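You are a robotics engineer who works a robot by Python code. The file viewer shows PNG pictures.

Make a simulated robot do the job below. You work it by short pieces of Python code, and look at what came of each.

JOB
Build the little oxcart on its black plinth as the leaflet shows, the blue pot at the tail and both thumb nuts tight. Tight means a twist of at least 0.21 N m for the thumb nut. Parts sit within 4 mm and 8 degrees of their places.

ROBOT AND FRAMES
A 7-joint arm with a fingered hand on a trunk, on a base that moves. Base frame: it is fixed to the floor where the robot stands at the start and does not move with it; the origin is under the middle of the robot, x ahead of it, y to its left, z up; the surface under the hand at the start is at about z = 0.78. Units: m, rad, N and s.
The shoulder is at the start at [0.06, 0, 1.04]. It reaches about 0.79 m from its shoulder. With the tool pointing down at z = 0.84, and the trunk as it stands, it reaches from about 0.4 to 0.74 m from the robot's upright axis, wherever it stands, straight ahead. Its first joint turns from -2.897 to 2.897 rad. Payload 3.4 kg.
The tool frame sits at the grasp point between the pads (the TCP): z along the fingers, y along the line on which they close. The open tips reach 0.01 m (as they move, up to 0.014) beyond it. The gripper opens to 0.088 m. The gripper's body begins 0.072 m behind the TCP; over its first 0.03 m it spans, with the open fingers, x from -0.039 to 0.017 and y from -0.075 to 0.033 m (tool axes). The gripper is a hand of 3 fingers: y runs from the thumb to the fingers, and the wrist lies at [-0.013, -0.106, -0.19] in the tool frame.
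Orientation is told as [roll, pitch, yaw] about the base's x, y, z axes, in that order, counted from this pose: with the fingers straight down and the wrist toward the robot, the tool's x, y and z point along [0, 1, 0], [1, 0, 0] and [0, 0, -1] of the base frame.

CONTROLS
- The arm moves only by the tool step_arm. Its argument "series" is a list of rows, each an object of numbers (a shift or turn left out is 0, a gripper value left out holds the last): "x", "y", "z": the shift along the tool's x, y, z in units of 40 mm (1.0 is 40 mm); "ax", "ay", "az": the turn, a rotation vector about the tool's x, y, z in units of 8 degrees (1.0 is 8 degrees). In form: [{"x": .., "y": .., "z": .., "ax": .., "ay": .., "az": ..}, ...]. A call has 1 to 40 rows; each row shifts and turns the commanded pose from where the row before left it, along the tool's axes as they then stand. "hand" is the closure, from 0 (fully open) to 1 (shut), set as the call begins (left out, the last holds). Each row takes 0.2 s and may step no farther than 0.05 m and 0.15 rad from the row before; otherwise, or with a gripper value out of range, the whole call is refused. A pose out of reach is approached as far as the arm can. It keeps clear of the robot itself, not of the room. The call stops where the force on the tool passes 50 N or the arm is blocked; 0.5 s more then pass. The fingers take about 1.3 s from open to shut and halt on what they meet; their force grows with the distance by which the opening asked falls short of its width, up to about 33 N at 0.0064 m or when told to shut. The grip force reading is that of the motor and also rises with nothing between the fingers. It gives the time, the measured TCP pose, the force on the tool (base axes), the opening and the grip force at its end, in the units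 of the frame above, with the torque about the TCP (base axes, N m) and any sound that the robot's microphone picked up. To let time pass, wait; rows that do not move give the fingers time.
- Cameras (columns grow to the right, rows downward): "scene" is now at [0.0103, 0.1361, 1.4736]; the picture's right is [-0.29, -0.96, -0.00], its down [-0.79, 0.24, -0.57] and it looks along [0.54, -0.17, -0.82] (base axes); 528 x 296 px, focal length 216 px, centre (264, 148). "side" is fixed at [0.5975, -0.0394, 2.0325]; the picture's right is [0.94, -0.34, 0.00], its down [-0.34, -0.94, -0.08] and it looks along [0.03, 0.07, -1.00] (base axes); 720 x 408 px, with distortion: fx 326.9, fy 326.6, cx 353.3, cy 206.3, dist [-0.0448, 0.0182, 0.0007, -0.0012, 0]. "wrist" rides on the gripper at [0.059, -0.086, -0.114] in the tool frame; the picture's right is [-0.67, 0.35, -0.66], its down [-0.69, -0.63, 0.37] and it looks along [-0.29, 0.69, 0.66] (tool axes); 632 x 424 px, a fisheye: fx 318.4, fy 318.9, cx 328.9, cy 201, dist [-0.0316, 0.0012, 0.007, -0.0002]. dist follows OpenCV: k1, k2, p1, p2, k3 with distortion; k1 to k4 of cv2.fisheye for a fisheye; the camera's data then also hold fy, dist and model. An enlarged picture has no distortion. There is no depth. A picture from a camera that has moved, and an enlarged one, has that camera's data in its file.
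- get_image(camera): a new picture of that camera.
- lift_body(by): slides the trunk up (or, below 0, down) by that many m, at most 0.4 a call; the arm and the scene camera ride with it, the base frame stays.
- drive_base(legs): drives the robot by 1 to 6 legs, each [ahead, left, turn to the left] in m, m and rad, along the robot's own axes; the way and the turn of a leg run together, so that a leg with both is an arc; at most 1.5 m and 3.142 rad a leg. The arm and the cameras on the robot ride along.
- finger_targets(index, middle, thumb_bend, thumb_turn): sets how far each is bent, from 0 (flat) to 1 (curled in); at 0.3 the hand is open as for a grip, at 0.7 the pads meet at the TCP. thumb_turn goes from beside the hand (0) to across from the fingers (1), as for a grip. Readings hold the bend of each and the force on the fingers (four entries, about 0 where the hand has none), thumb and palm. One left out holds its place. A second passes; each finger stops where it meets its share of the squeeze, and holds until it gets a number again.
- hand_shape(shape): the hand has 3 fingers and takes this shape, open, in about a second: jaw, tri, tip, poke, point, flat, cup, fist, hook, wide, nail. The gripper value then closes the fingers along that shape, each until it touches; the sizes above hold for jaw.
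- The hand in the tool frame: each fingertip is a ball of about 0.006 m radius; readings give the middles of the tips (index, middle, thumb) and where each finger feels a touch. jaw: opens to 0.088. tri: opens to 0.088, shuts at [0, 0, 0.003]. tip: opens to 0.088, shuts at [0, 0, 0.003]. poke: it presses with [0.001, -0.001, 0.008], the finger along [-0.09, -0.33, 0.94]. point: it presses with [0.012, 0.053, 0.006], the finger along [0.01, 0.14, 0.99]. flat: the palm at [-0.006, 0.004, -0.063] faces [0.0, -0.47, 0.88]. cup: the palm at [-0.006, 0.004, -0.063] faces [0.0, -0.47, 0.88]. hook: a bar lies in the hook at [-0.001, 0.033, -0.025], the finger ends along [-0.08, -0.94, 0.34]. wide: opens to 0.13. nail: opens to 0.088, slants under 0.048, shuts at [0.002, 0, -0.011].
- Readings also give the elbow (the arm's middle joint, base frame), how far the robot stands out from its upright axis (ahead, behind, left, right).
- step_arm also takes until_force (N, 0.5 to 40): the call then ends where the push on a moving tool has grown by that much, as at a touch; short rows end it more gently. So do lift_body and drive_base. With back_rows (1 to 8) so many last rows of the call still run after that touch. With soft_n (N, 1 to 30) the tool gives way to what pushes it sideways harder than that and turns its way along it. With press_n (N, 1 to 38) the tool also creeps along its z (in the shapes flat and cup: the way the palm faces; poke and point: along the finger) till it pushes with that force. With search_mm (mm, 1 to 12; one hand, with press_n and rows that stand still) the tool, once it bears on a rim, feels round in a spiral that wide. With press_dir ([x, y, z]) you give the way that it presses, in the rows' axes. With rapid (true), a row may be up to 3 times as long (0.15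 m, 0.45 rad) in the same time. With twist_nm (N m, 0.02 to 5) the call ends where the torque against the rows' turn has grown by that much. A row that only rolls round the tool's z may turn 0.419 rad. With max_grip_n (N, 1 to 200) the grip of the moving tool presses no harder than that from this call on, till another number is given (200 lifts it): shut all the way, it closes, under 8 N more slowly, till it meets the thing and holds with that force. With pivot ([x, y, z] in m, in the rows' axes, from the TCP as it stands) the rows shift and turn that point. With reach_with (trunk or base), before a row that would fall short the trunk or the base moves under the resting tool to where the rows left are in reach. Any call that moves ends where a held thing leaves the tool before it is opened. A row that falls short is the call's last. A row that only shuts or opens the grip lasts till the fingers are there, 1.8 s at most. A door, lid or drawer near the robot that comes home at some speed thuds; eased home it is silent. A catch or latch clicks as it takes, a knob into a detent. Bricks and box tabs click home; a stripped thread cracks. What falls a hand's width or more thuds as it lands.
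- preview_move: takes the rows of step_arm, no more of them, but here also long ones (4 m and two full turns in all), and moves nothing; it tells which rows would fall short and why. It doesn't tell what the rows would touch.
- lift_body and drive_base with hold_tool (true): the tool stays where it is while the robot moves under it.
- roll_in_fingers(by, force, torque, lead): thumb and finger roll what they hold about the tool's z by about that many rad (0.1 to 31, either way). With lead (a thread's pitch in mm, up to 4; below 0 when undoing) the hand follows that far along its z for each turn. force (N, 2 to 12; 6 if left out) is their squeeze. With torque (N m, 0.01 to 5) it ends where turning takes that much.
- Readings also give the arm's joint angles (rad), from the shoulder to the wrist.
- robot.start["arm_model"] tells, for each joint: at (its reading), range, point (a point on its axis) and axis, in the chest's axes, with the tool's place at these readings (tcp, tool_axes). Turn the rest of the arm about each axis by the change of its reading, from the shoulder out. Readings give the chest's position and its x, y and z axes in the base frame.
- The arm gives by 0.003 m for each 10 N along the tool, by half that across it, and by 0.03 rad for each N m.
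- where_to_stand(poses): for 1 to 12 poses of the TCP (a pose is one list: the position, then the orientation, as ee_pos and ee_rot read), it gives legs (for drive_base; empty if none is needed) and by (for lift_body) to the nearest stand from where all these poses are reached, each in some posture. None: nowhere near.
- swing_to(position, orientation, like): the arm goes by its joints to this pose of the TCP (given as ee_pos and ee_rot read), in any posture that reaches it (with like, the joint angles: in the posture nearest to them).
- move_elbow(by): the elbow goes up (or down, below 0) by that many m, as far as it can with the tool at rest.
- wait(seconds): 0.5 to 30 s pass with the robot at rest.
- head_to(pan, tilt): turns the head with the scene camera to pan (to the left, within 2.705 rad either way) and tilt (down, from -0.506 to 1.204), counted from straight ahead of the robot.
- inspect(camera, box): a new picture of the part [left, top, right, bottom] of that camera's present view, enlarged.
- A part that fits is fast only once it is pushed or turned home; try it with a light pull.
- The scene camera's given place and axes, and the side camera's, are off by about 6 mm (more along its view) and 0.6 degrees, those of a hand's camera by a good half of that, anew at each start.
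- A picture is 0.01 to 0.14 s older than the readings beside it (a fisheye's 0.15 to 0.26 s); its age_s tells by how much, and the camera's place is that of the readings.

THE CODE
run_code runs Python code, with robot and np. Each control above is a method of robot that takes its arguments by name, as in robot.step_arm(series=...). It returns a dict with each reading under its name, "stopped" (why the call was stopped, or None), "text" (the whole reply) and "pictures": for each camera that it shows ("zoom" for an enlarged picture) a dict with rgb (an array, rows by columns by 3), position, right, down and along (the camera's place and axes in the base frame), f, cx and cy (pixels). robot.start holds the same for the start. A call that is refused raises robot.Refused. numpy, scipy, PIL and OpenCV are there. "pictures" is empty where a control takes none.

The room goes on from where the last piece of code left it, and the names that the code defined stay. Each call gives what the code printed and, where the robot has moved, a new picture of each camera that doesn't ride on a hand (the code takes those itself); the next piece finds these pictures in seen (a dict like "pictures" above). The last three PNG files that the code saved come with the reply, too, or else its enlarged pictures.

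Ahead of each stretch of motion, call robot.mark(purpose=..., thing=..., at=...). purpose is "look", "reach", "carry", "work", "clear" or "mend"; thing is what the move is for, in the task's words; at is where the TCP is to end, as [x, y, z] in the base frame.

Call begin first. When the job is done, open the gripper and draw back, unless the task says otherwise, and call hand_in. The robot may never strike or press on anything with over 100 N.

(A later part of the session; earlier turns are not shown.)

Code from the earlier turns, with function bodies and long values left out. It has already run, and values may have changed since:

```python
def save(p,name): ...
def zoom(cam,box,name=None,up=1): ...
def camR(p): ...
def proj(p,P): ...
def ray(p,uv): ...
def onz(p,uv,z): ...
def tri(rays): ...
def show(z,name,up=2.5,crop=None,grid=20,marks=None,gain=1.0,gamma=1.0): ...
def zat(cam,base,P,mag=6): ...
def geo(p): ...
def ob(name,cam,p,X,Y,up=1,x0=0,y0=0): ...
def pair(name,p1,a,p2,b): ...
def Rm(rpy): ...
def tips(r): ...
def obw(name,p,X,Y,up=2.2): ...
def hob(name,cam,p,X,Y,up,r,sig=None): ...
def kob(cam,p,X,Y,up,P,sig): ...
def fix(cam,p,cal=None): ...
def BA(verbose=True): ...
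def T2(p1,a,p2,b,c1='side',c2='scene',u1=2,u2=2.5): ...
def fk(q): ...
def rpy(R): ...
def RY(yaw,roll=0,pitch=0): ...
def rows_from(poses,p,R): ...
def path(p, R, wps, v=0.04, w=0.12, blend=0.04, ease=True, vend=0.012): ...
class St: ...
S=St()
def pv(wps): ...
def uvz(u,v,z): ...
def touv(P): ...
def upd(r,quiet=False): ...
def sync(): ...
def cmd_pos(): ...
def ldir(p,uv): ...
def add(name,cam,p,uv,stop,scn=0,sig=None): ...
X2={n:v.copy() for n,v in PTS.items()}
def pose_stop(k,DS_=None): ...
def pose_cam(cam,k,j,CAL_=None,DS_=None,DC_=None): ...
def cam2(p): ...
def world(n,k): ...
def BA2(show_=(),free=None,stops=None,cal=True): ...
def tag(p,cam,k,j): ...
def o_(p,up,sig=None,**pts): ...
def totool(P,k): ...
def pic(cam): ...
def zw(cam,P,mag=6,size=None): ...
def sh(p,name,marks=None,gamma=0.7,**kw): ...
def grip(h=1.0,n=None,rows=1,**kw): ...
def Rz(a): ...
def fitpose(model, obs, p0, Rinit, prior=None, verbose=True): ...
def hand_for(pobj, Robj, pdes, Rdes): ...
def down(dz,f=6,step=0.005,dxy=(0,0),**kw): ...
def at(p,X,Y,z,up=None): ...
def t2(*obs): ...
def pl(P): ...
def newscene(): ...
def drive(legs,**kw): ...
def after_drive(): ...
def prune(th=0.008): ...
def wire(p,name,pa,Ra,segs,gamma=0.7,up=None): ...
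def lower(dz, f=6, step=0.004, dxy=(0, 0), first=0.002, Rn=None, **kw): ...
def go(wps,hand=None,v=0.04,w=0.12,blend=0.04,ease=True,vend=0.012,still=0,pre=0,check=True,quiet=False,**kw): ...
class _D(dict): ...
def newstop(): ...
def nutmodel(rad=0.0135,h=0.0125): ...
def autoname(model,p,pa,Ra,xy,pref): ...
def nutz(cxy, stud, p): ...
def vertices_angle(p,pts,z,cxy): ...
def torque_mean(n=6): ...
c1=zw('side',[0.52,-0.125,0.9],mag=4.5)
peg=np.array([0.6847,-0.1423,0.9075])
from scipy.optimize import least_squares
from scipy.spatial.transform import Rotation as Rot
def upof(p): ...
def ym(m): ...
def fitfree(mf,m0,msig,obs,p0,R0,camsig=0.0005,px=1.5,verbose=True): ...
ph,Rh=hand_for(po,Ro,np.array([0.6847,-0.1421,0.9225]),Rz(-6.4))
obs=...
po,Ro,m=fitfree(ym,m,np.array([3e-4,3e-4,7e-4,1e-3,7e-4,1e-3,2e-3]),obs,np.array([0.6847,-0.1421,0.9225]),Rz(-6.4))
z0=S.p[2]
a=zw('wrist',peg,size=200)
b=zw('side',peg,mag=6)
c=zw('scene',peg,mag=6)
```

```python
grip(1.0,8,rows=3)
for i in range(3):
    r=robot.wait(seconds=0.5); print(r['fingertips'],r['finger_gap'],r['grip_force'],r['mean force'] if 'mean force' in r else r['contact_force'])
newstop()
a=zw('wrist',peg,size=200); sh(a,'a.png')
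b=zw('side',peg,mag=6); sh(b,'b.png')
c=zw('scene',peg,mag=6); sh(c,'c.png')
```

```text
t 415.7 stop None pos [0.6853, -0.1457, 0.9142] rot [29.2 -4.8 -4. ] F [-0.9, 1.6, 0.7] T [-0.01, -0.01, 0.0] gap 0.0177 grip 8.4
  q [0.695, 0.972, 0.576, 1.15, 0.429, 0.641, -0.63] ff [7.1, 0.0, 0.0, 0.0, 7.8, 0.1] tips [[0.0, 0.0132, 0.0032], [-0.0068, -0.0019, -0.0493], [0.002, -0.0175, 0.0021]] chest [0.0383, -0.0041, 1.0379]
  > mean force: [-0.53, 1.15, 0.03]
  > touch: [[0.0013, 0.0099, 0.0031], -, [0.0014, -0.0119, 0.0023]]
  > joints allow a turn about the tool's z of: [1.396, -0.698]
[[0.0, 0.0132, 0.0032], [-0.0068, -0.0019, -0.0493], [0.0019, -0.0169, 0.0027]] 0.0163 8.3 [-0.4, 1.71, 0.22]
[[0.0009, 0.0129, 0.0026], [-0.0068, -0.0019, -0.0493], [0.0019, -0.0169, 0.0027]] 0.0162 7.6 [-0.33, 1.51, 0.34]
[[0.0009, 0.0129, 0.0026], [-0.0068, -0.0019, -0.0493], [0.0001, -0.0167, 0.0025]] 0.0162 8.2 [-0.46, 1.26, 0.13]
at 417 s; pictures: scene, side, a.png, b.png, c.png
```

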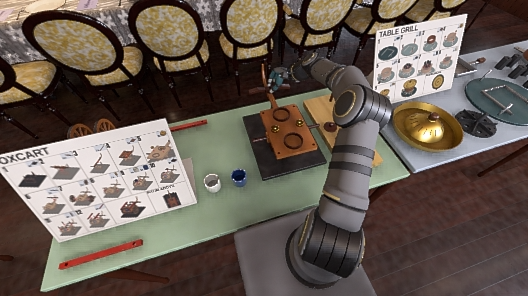

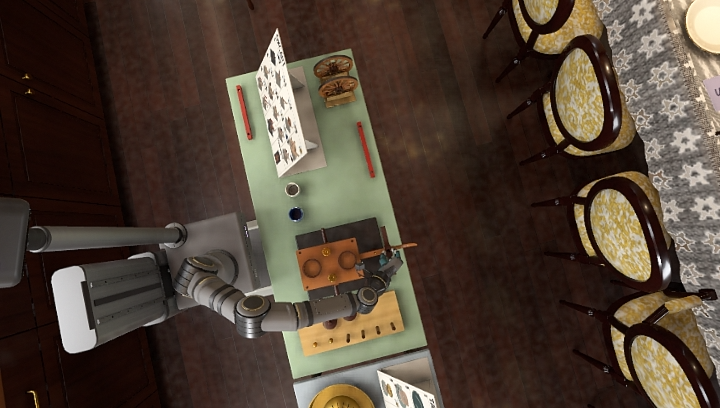

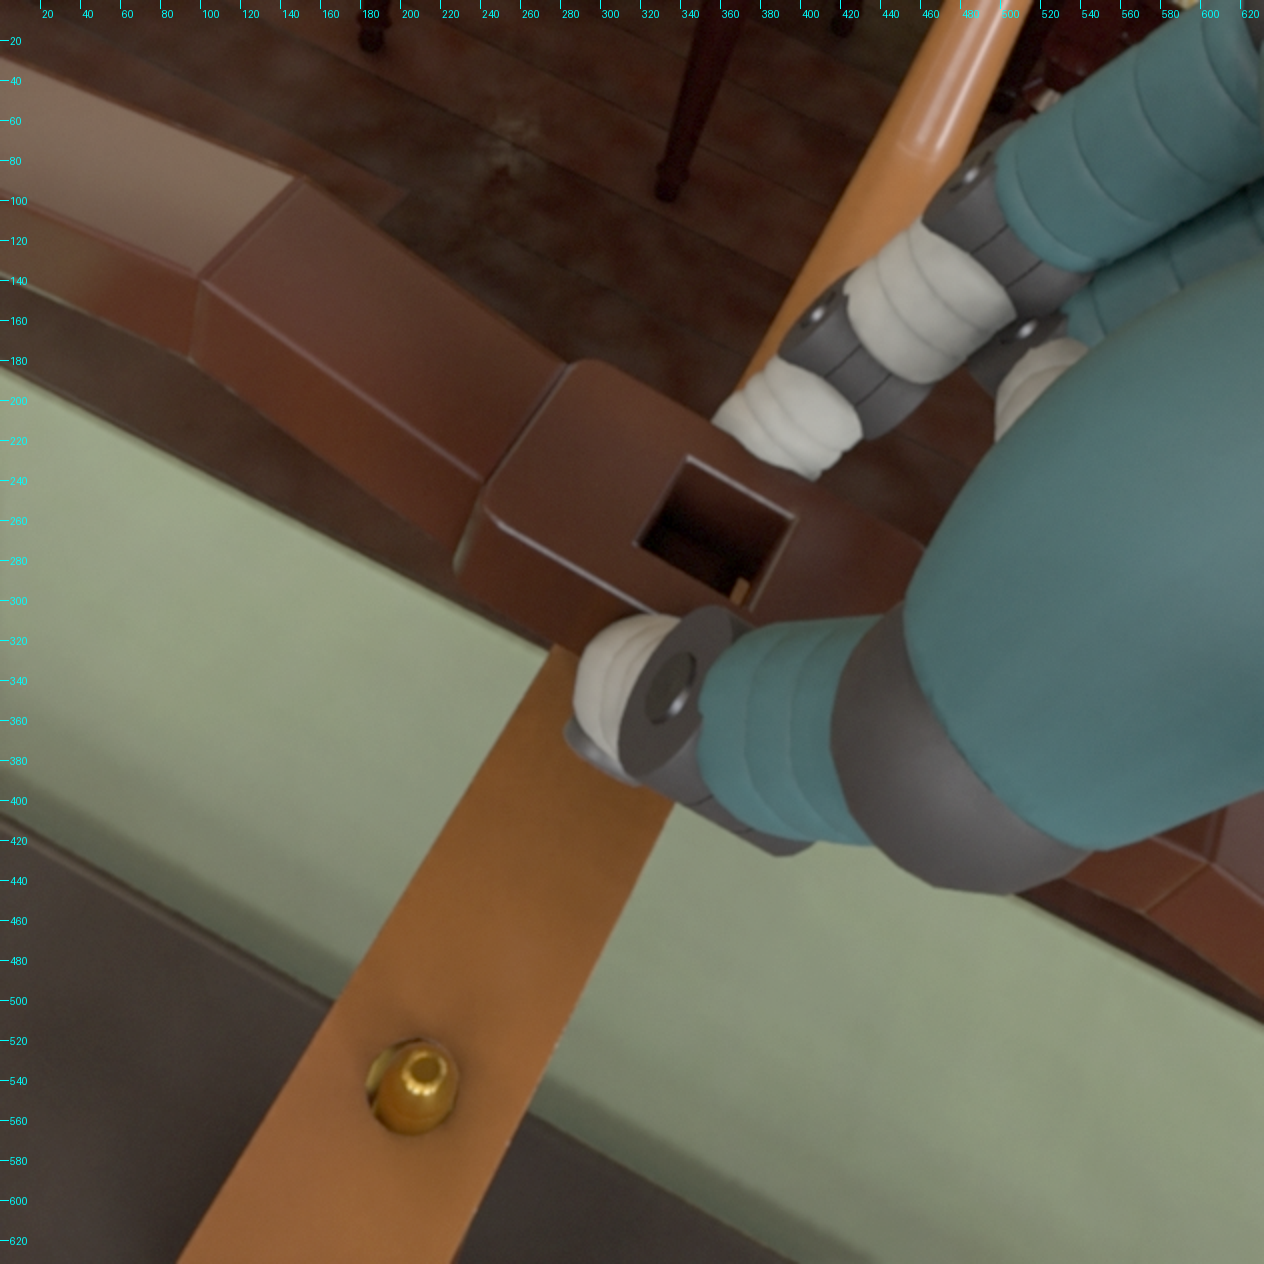

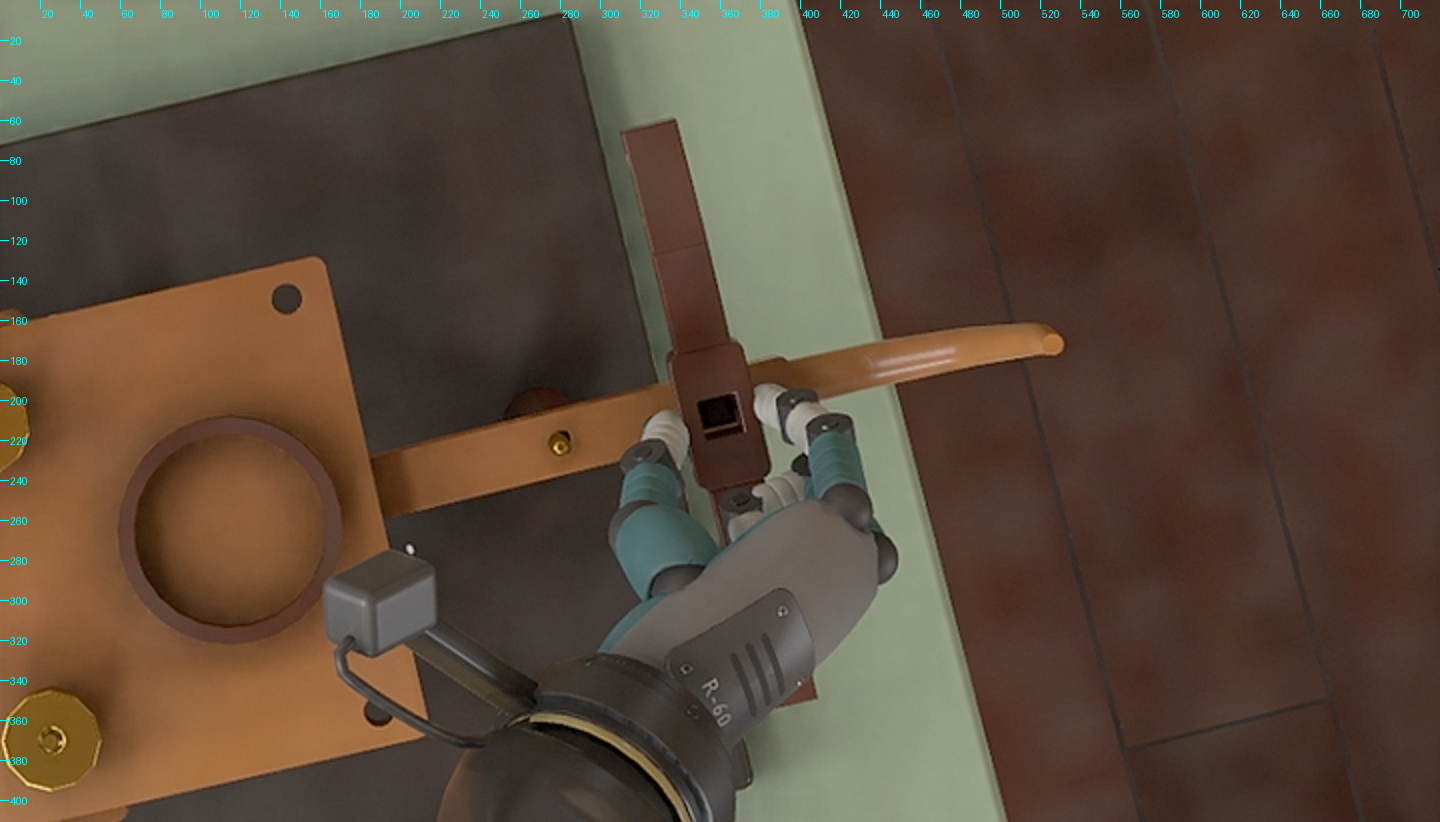

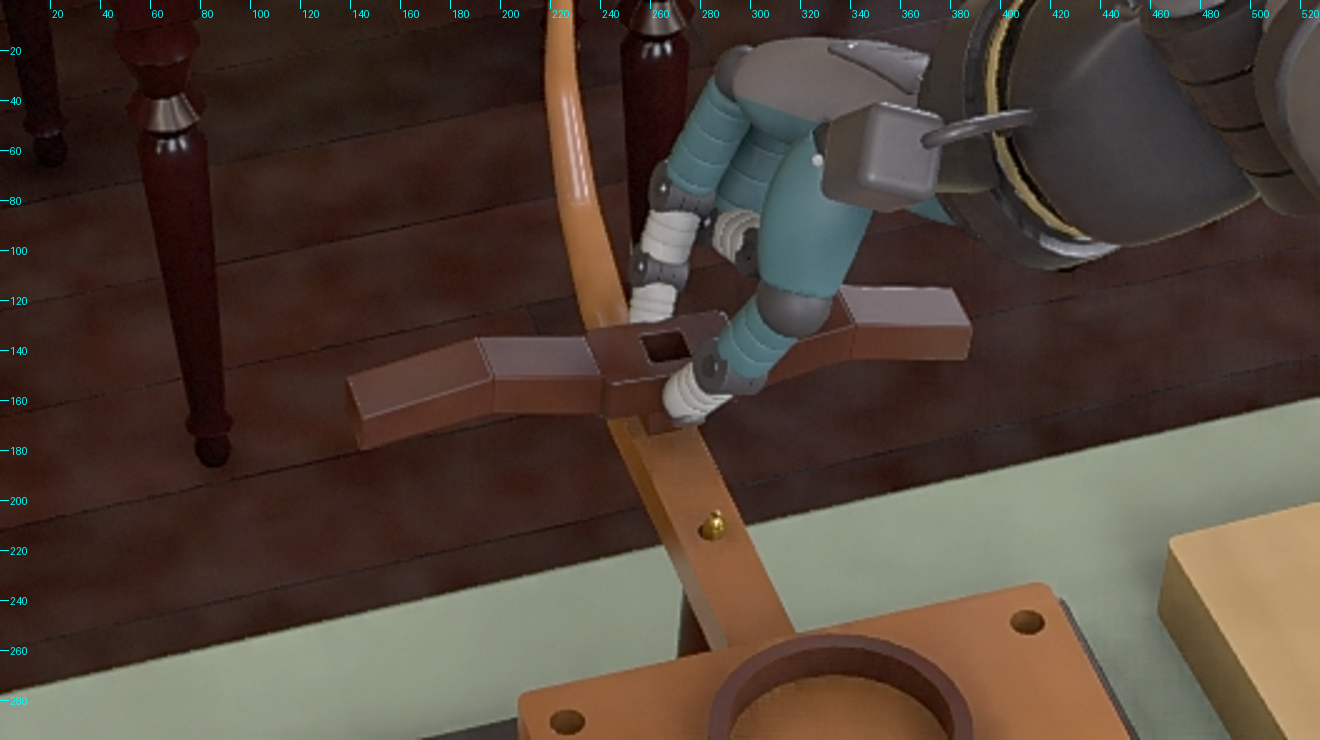

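```python
go([(S.p+[-0.0004,0.0018,-0.002],None)],v=0.01)
z0=S.p[2]
lower(0.018,f=5,step=0.003)
print('went',z0-S.p[2])
newstop()
a=zw('wrist',peg,size=200); sh(a,'a.png')
b=zw('side',peg,mag=6); sh(b,'b.png')
c=zw('scene',peg,mag=6); sh(c,'c.png')
```

```text
t 417.8 stop None pos [0.6853, -0.1446, 0.9126] rot [29.2 -4.8 -4. ] F [-0.2, 1.5, 0.3] T [0.03, -0.01, 0.0] gap 0.0162 grip 8.0
  q [0.698, 0.972, 0.578, 1.161, 0.431, 0.632, -0.635] ff [7.7, 0.0, 0.1, 0.0, 7.4, 0.1] tips [[0.0009, 0.0129, 0.0026], [-0.0068, -0.0019, -0.0493], [0.0001, -0.0171, 0.0026]] chest [0.0384, -0.0042, 1.0379]
  > touch: [[0.0014, 0.0103, 0.0027], -, [0.001, -0.0109, 0.0028]]
  > joints allow a turn about the tool's z of: [1.396, -0.698]
t 419.7 stop stopped in row 7: the force on the tool changed by as much as was asked; the commanded pose now lies on the row's line, as far along as the tool got pos [0.6856, -0.1454, 0.9015] rot [29.2 -4.7 -4. ] F [0.4, 0.5, 1.2] T [-0.02, 0.03, 0.06] gap 0.0165 grip 7.8
  q [0.7, 0.993, 0.581, 1.161, 0.431, 0.62, -0.651] ff [7.8, 0.0, 0.0, 0.1, 9.1, 0.0] tips [[0.0008, 0.0139, 0.0039], [-0.0068, -0.0019, -0.0493], [0.0009, -0.0154, 0.0021]] chest [0.0382, -0.0042, 1.0378]
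  > touch: [[0.0012, 0.0107, 0.0023], -, [-0.0001, -0.0131, 0.0045]]
  > joints allow a turn about the tool's z of: [1.396, -0.698]
  > stopped in row 7: the force on the tool changed by as much as was asked; the commanded pose now lies on the row's line, as far along as the tool got
cmd [ 0.6846 -0.1457  0.9008] [29.1865 -4.8238 -3.9921]
went 0.010420167735670893
at 420 s; pictures: scene, side, a.png, b.png, c.png
```

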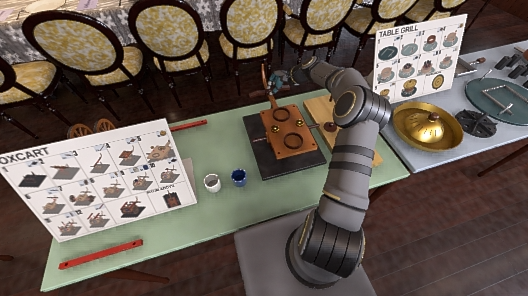

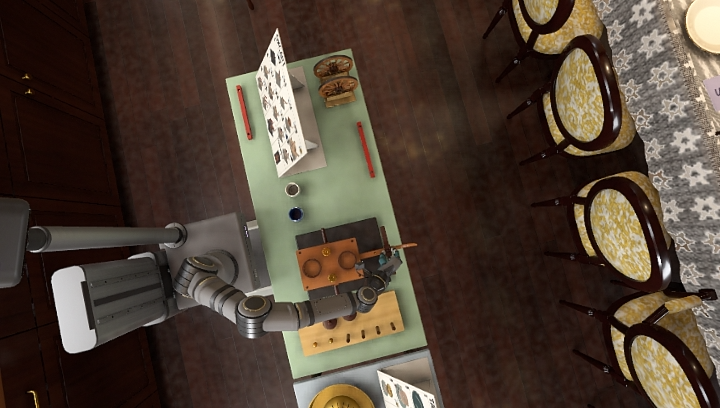

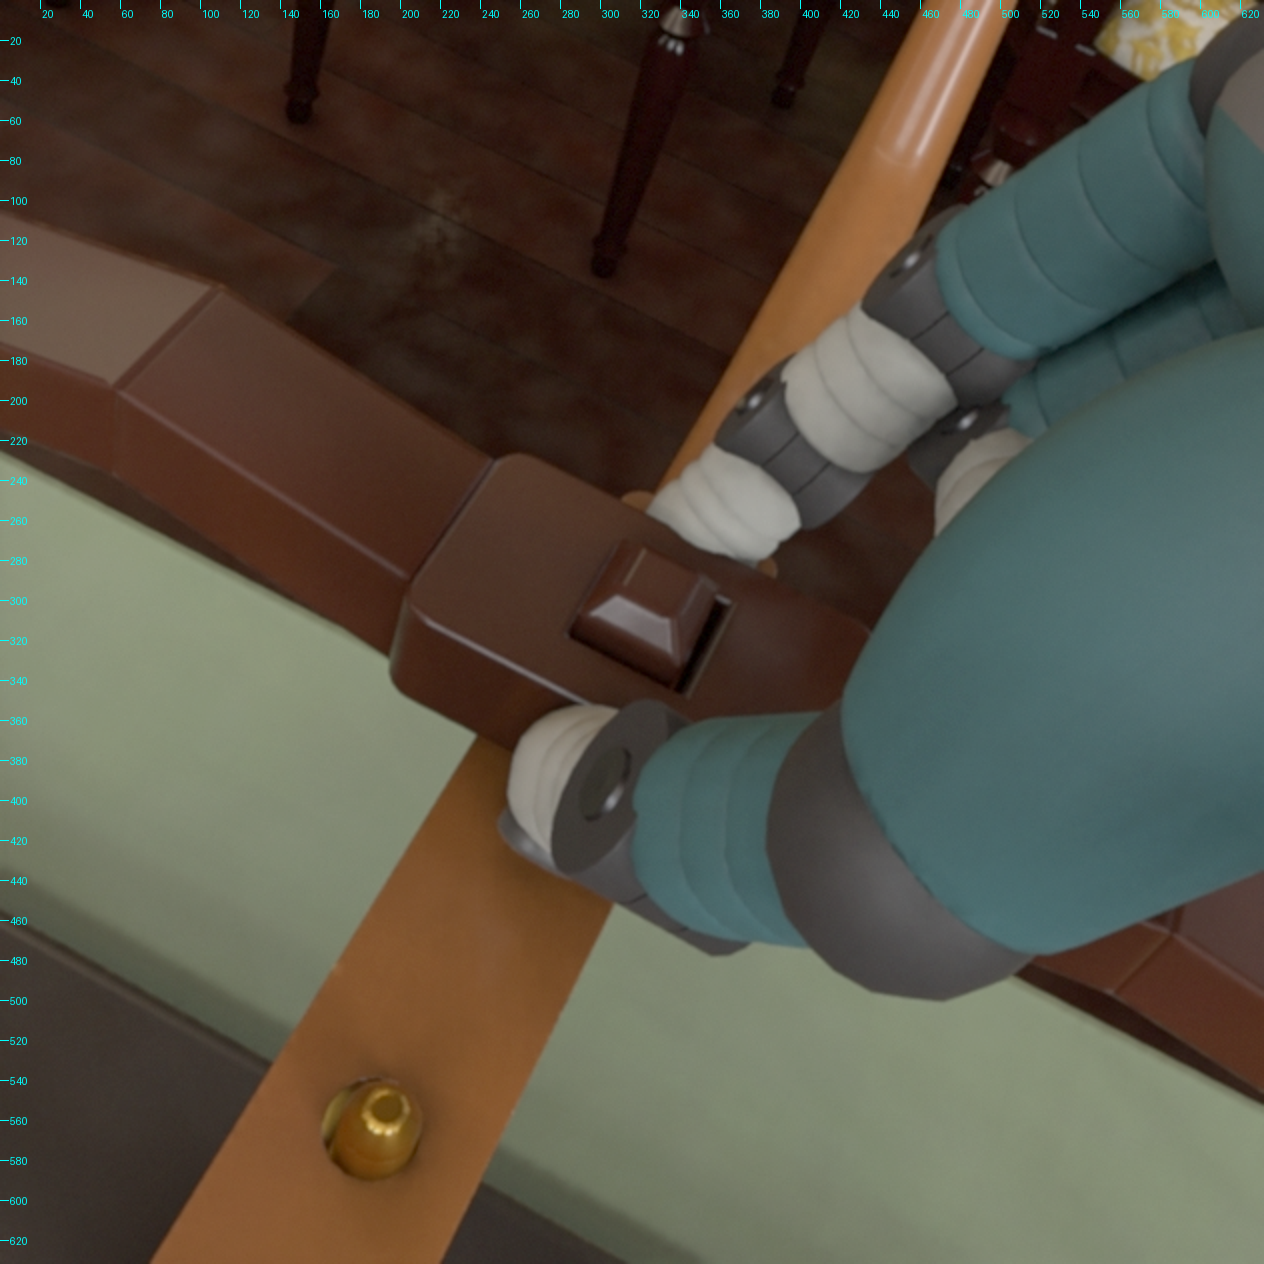

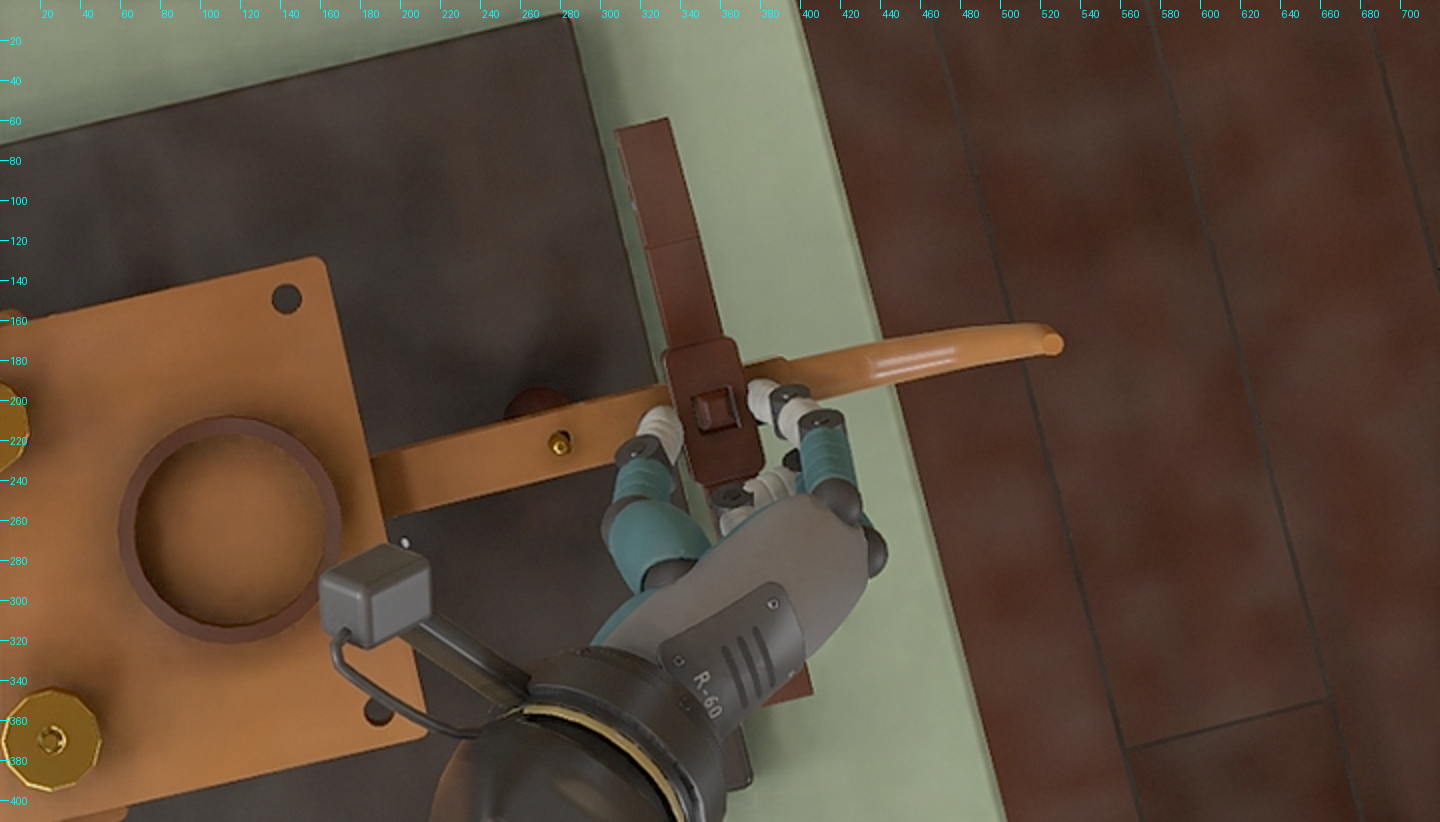

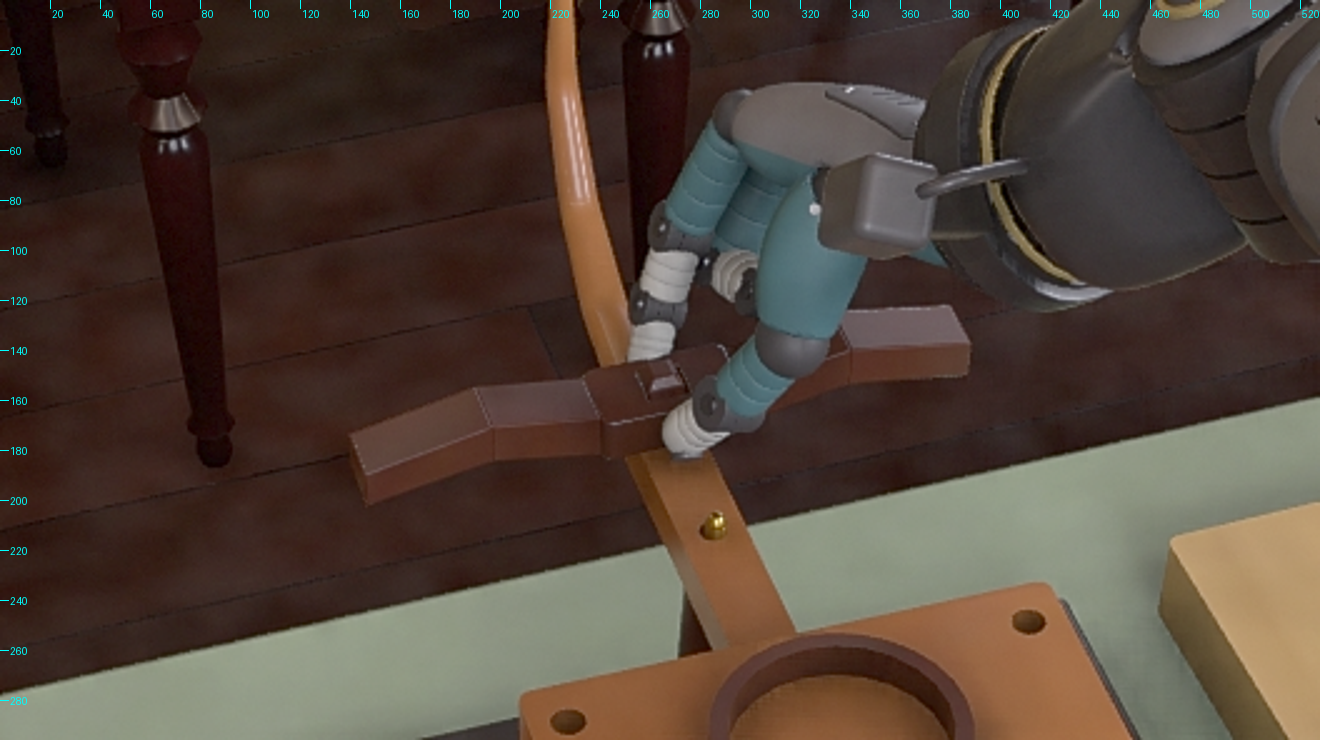

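```python
a=zw('side',[0.725,0.52,0.86],mag=6); sh(a,'a.png')
b=zw('scene',[0.725,0.52,0.9],mag=6); sh(b,'b.png')
print('tray edge',at(c1,620,822,0.808),at(c1,1195,672,0.808), at(c1,1188,661,0.78))
print('axle ends',at(c1,554,108,0.876),at(c1,699,752,0.876),'shoulders',at(c1,582,238,0.876),at(c1,673,620,0.876))
print('plinth',at(c1,310,180,0.796),at(c1,1030,12,0.796),at(c1,1168,587,0.796),at(c1,440,763,0.796))
print(touv([0.4808,-0.1192,0.9]),touv(X2['wheel1_hub']),touv(X2['leaf_TR']))
```

```text
tray edge [ 0.419  -0.2761  0.808 ] [ 0.6618 -0.2989  0.808 ] [ 0.6621 -0.2996  0.78  ]
axle ends [0.4963 0.006  0.876 ] [ 0.4666 -0.2482  0.876 ] shoulders [ 0.4897 -0.0458  0.876 ] [ 0.474  -0.1972  0.876 ]
plinth [0.3826 0.0152 0.796 ] [ 0.6919 -0.0207  0.796 ] [ 0.6639 -0.265   0.796 ] [ 0.355  -0.2306  0.796 ]
[ 0.4901 -0.0717  0.9   ] [0.6717 0.5337 0.8621] [0.5173 0.2855 1.0451]
at 420 s; pictures: a.png, b.png
```

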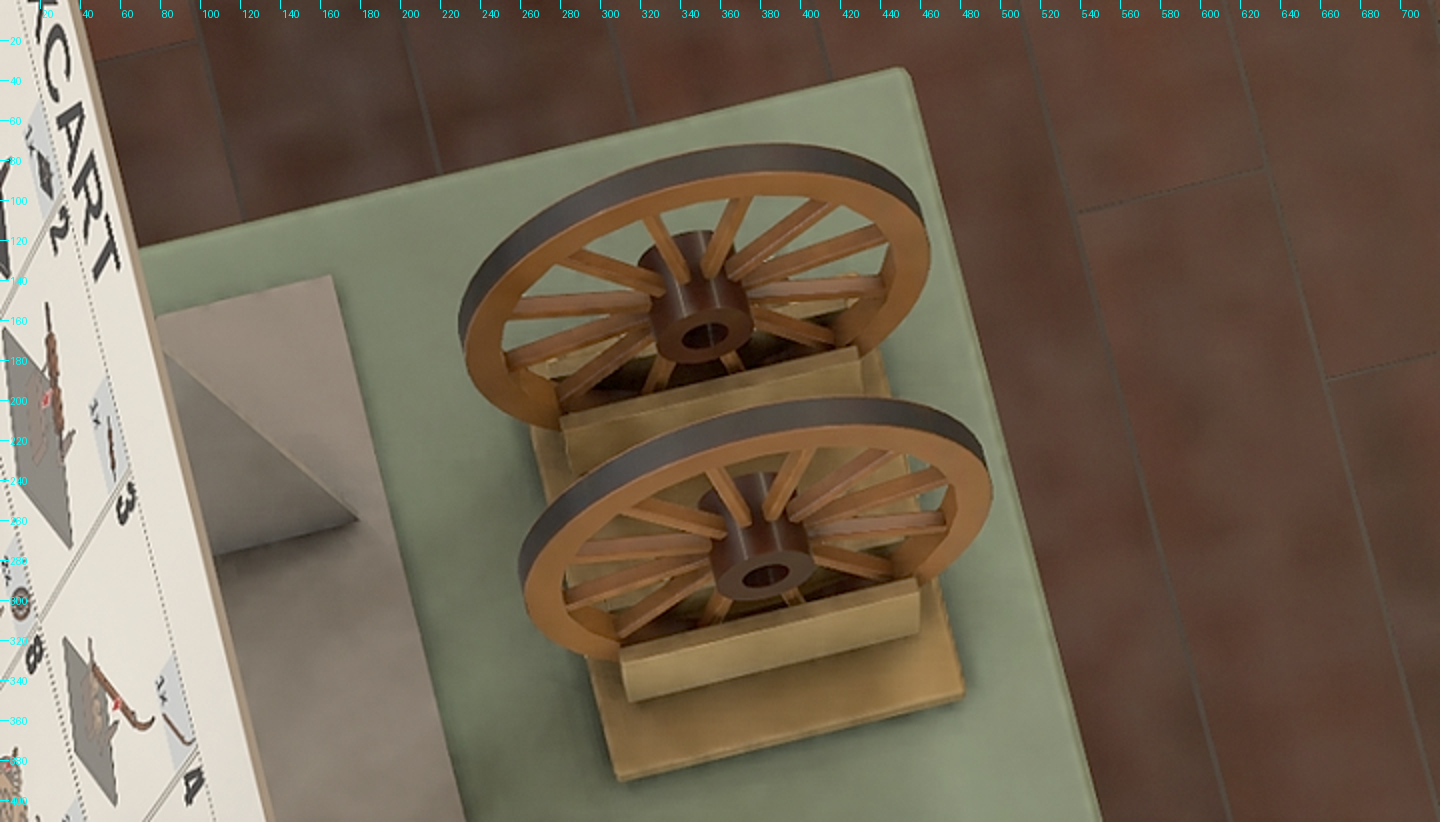

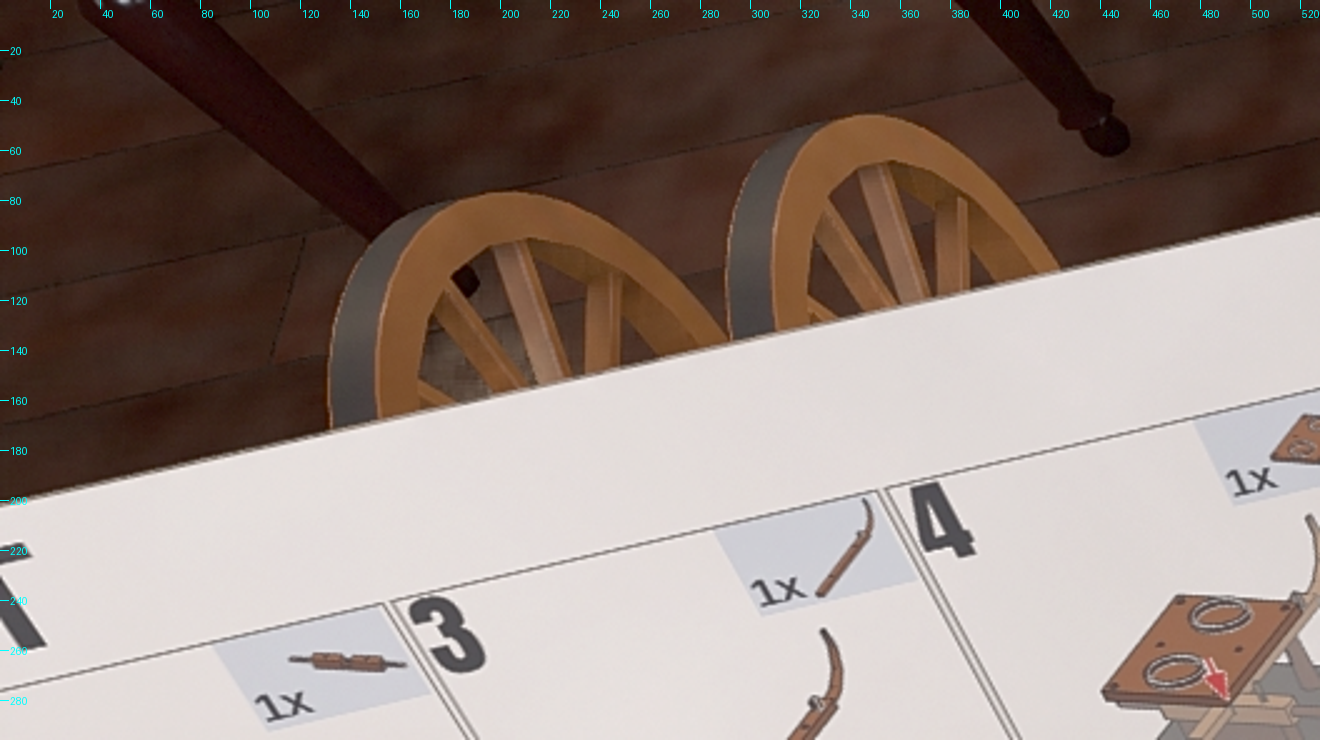

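```python
from scipy import ndimage as ndi
def circ(c,R,r,y,th): # wheel frame: axis = local y
    th=np.atleast_1d(th); return c+(R@np.c_[r*np.sin(th),np.full(len(th),y),r*np.cos(th)].T).T
def projN(cam,P): return np.array([proj(cam,q) for q in P])
def pj(cam,P):
    q=np.asarray(P)-np.array(cam['position']); z=q@np.array(cam['along'])
    return np.c_[cam['cx']+cam['f']*(q@np.array(cam['right']))/z, cam['cy']+cam['f']*(q@np.array(cam['down']))/z]
ca=cam2(a); print(pj(ca,[X2['wheel1_hub']])*2,np.array(proj(ca,X2['wheel1_hub']))*2)
WM0=dict(ro=0.074,t=0.0055,hr=0.016,hl=0.015,br=0.0075,ri=0.062)
def wcirc(m): return dict(rm=(m['ro'],-m['t']),rp=(m['ro'],m['t']),hm=(m['hr'],-m['hl']),hp=(m['hr'],m['hl']),bm=(m['br'],-m['hl']),bp=(m['br'],m['hl']))
def fitwheel(obs,p0,R0,m0=None,free=(),camsig=0.0004,px=1.5,rsig=0.1,verbose=True):
    # obs: (pic, circle name or 'cm'/'cp' (bore centres), [(X,Y),...])
    m0=dict(m0 or WM0); pics=[]
    for o in obs:
        if not any(o[0] is q for q in pics): pics.append(o[0])
    idx=[[i for i,q in enumerate(pics) if q is o[0]][0] for o in obs]; cams=[cam2(q) for q in pics]
    th=np.linspace(0,2*np.pi,721); p0=np.array(p0,float); nf=len(free)
    def un(x):
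        m=dict(m0); 
        for k,v in zip(free,x[5:5+nf]): m[k]=m0[k]+v
        return p0+x[:3],R0@Rot.from_rotvec([x[3],0,x[4]]).as_matrix(),m,x[5+nf:].reshape(-1,3)
    def f(x):
        c,R,m,sft=un(x); C=wcirc(m); r=[]
        for (p,n,pts),i in zip(obs,idx):
            pts=np.array(pts,float).reshape(-1,2)
            if n in('cm','cp'):
                r+=list((pj(cams[i],[c+sft[i]+R[:,1]*m['hl']*(1 if n=='cp' else -1)])[0]*upof(p)-pts[0])/px*2); continue
            Q=pj(cams[i],circ(c+sft[i],R,*C[n],th))*upof(p)
            for q in pts:
                j=np.argmin(((Q[:-1]-q)**2).sum(1)); tv=Q[j+1]-Q[j-1 if j else -2]; tv/=np.linalg.norm(tv)
                r.append(((q-Q[j])@[tv[1],-tv[0]])/px)
        return np.r_[r,x[5:5+nf]/0.002,sft.ravel()/camsig,x[3:5]/rsig]
    s=least_squares(f,np.zeros(5+nf+3*len(pics)),x_scale=1e-3,loss='soft_l1',diff_step=None); c,R,m,sft=un(s.x)
    sd=np.sqrt(np.diag(np.linalg.inv(s.jac.T@s.jac)))
    if verbose:
        ax=R[:,1]; print('centre',c,'sd',np.round(sd[:3]*1e3,2),'axis yaw %.2f tilt(+v end up) %.2f'%(np.degrees(np.arctan2(-ax[0],ax[1])),np.degrees(np.arcsin(ax[2]))),'sd(tilt,yaw)',np.round(np.degrees(sd[3:5]),2))
        print({k:round(m[k]*1e3,2) for k in free},'shift',np.round(sft.ravel()*1e3,2),'res',np.round(s.fun[:-(nf+3*len(pics)+2)]*px,1))
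    return c,R,m
def shw(p,name,ws,extra=(),gamma=0.7):
    from PIL import Image,ImageDraw
    sh(p,name,gamma=gamma); im=Image.open(name).convert('RGB'); dr=ImageDraw.Draw(im); cam=cam2(p)
    for c,R,m in ws:
        for n,(r,y) in wcirc(m).items():
            for q in pj(cam,circ(c,R,r,y,np.linspace(0,2*np.pi,90 if r>0.03 else 24,endpoint=False)))*upof(p): dr.ellipse([q[0]-1,q[1]-1,q[0]+1,q[1]+1],fill=(0,255,0) if y<0 else (255,0,255))
    for P in extra:
        q=pj(cam,[P])[0]*upof(p); dr.line([q[0]-5,q[1],q[0]+5,q[1]],fill=(0,255,255)); dr.line([q[0],q[1]-5,q[0],q[1]+5],fill=(0,255,255))
    im.save(name)
o1=[(a,'cm',[(765,575)]),(a,'rm',[(524,595),(600,499),(700,452),(780,431),(860,424),(930,435),(992,492),(975,546),(540,633),(580,655)]),
(a,'rp',[(650,442),(750,409),(840,397),(920,404)]),(a,'hm',[(716,582),(765,600),(814,565),(760,550)]),(a,'bm',[(743,578),(788,571)]),(a,'hp',[(750,474)]),
(b,'rm',[(773,270),(785,200),(820,140),(870,115),(950,143),(1010,205),(1055,265)]),(b,'rp',[(727,270),(740,205),(775,150)])]
w1=fitwheel(o1,[0.722,0.48,0.862],Rz(-5.6),free=('ro','t','hr','hl','br'))
o2=[(a,'cm',[(705,336)]),(a,'rm',[(464,355),(520,269),(600,220),(700,184),(790,170),(870,182),(930,245),(912,303),(480,395),(520,423)]),
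(a,'rp',[(520,237),(600,188),(700,153),(780,143),(850,151)]),(a,'hm',[(658,343),(705,363),(752,325),(700,309)]),(a,'bm',[(683,340),(728,332)]),(a,'hp',[(690,232)]),
(b,'rm',[(375,370),(390,290),(430,222),(500,192),(580,210),(660,268),(720,330)]),(b,'rp',[(329,390),(340,305),(380,236)])]
w2=fitwheel(o2,[0.731,0.568,0.862],Rz(-5.6),free=('ro','t','hr','hl','br'))
print(touv(w1[0]),touv(w2[0]))
shw(a,'a.png',[w1,w2]); shw(b,'b.png',[w1,w2])
```

```text
[[765.1702 574.5431]] [765.1702 574.5431]
centre [0.7221 0.4789 0.8592] sd [0.5  0.62 1.04] axis yaw -5.96 tilt(+v end up) -0.15 sd(tilt,yaw) [0.3  0.22]
{'ro': np.float64(75.42), 't': np.float64(4.62), 'hr': np.float64(16.24), 'hl': np.float64(12.49), 'br': np.float64(7.34)} shift [-0.01  0.13  0.06  0.01 -0.13 -0.06] res [ 0.1  0.7 -0.6  0.3  0.8  1.6  1.6 -0.8 -0.9  3.8  0.5  0.8 -2.1 -1.5 -0.7  0.5 -0.7  2.  -1.5  3.2 -0.2  0.2  1.3  0.2 -2.1 -1.4  5.4  5.1 -1.1 -1.   1.7
  0.  -0.7]
centre [0.7299 0.5575 0.8616] sd [0.5  0.65 0.94] axis yaw -4.95 tilt(+v end up) 0.33 sd(tilt,yaw) [0.33 0.25]
{'ro': np.float64(75.14), 't': np.float64(4.75), 'hr': np.float64(15.77), 'hl': np.float64(12.67), 'br': np.float64(7.32)} shift [ 0.03 -0.02 -0.03 -0.03  0.02  0.03] res [ 1.   0.3  1.5 -1.7 -2.8 -0.6  3.2  3.   0.1 -1.2 -0.7 -0.1 -5.  -4.4 -1.4  0.3  0.9 -0.7  1.9 -2.2  3.  -0.  -0.   1.2  4.8 -0.5 -1.2  0.   1.   0.1  4.6
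  2.6  0.5 -1.6]
[0.6719 0.5471 0.8592] [0.672  0.626  0.8616]
at 420 s; pictures: a.png, b.png
```

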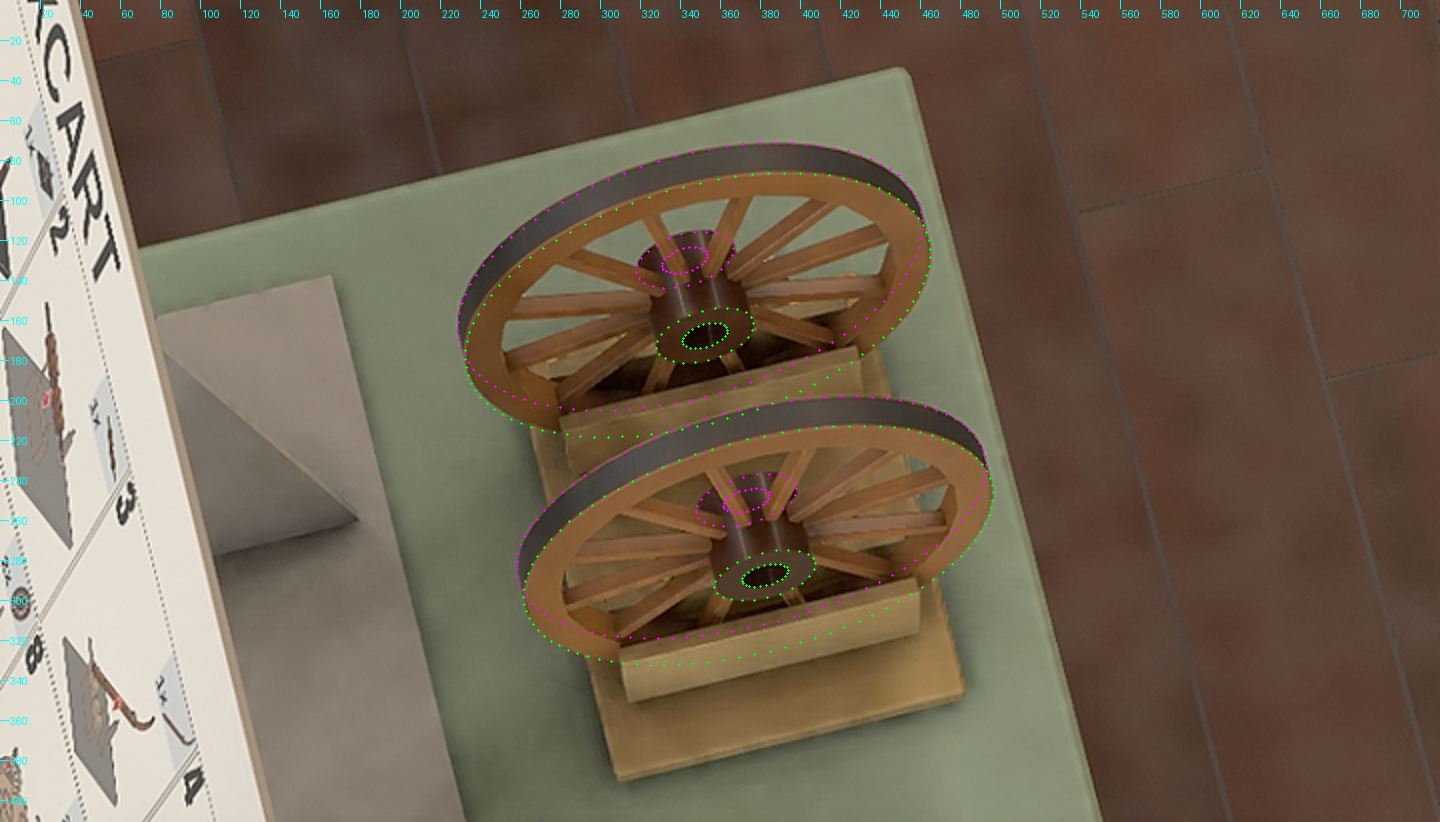

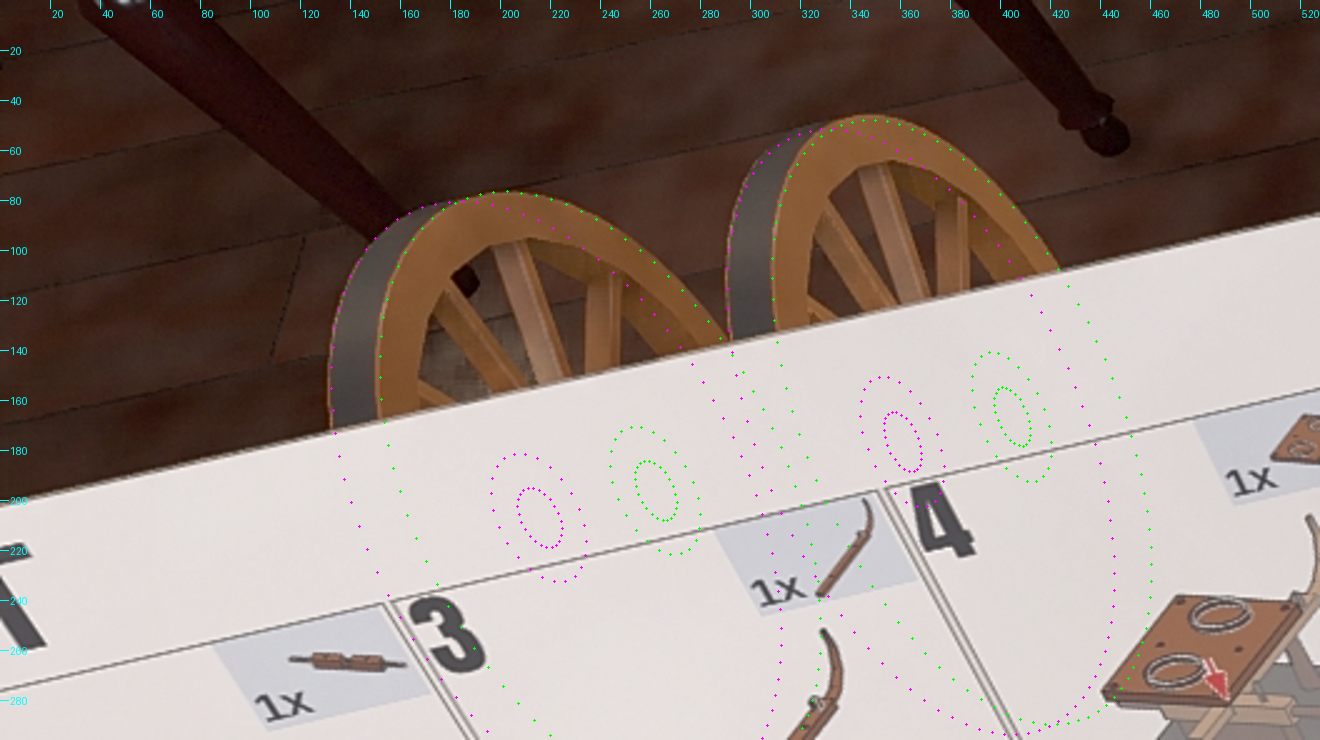

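```python
def RW(t,yaw=-5.6): return Rz(yaw)@Rot.from_euler('y',-t,degrees=True).as_matrix()@RY(90)
print(np.round(RW(15),3))
WM0.update(ro=0.0752,t=0.0048,hr=0.016,hl=0.0127,br=0.0073)
pe=uvz(0.63,-0.06,0.975)
robot.mark(purpose='clear',thing='yoke',at=[float(x) for x in pe])
go([(S.p+[0,-0.003,0.012],None),(S.p-0.055*S.R[:,2],None),(pe,RW(15))],hand=0.64,pre=3)
newstop()
b=zw('side',peg,mag=6); sh(b,'b.png')
c=zw('scene',peg,mag=6); sh(c,'c.png')
```

```text
[[-0.961  0.098  0.258]
 [ 0.094  0.995 -0.025]
 [-0.259  0.    -0.966]]
t 425.1 stop None pos [0.6216, -0.1216, 0.9744] rot [-15.   -0.1  84.6] F [0.2, -0.5, -0.2] T [-0.01, 0.0, -0.01] gap 0.0295 grip 0.1
  q [0.714, 0.932, 0.81, 0.986, 0.066, 1.299, -1.866] ff [0.1, 0.1, 0.1, 0.0, 0.1, 0.0] tips [[0.0001, 0.0217, 0.0038], [-0.0072, -0.0027, -0.0406], [0.0, -0.0226, 0.0025]] chest [0.0382, -0.0042, 1.0379]
  > joints allow a turn about the tool's z of: [1.571, -0.349]
at 425 s; pictures: scene, side, b.png, c.png
```

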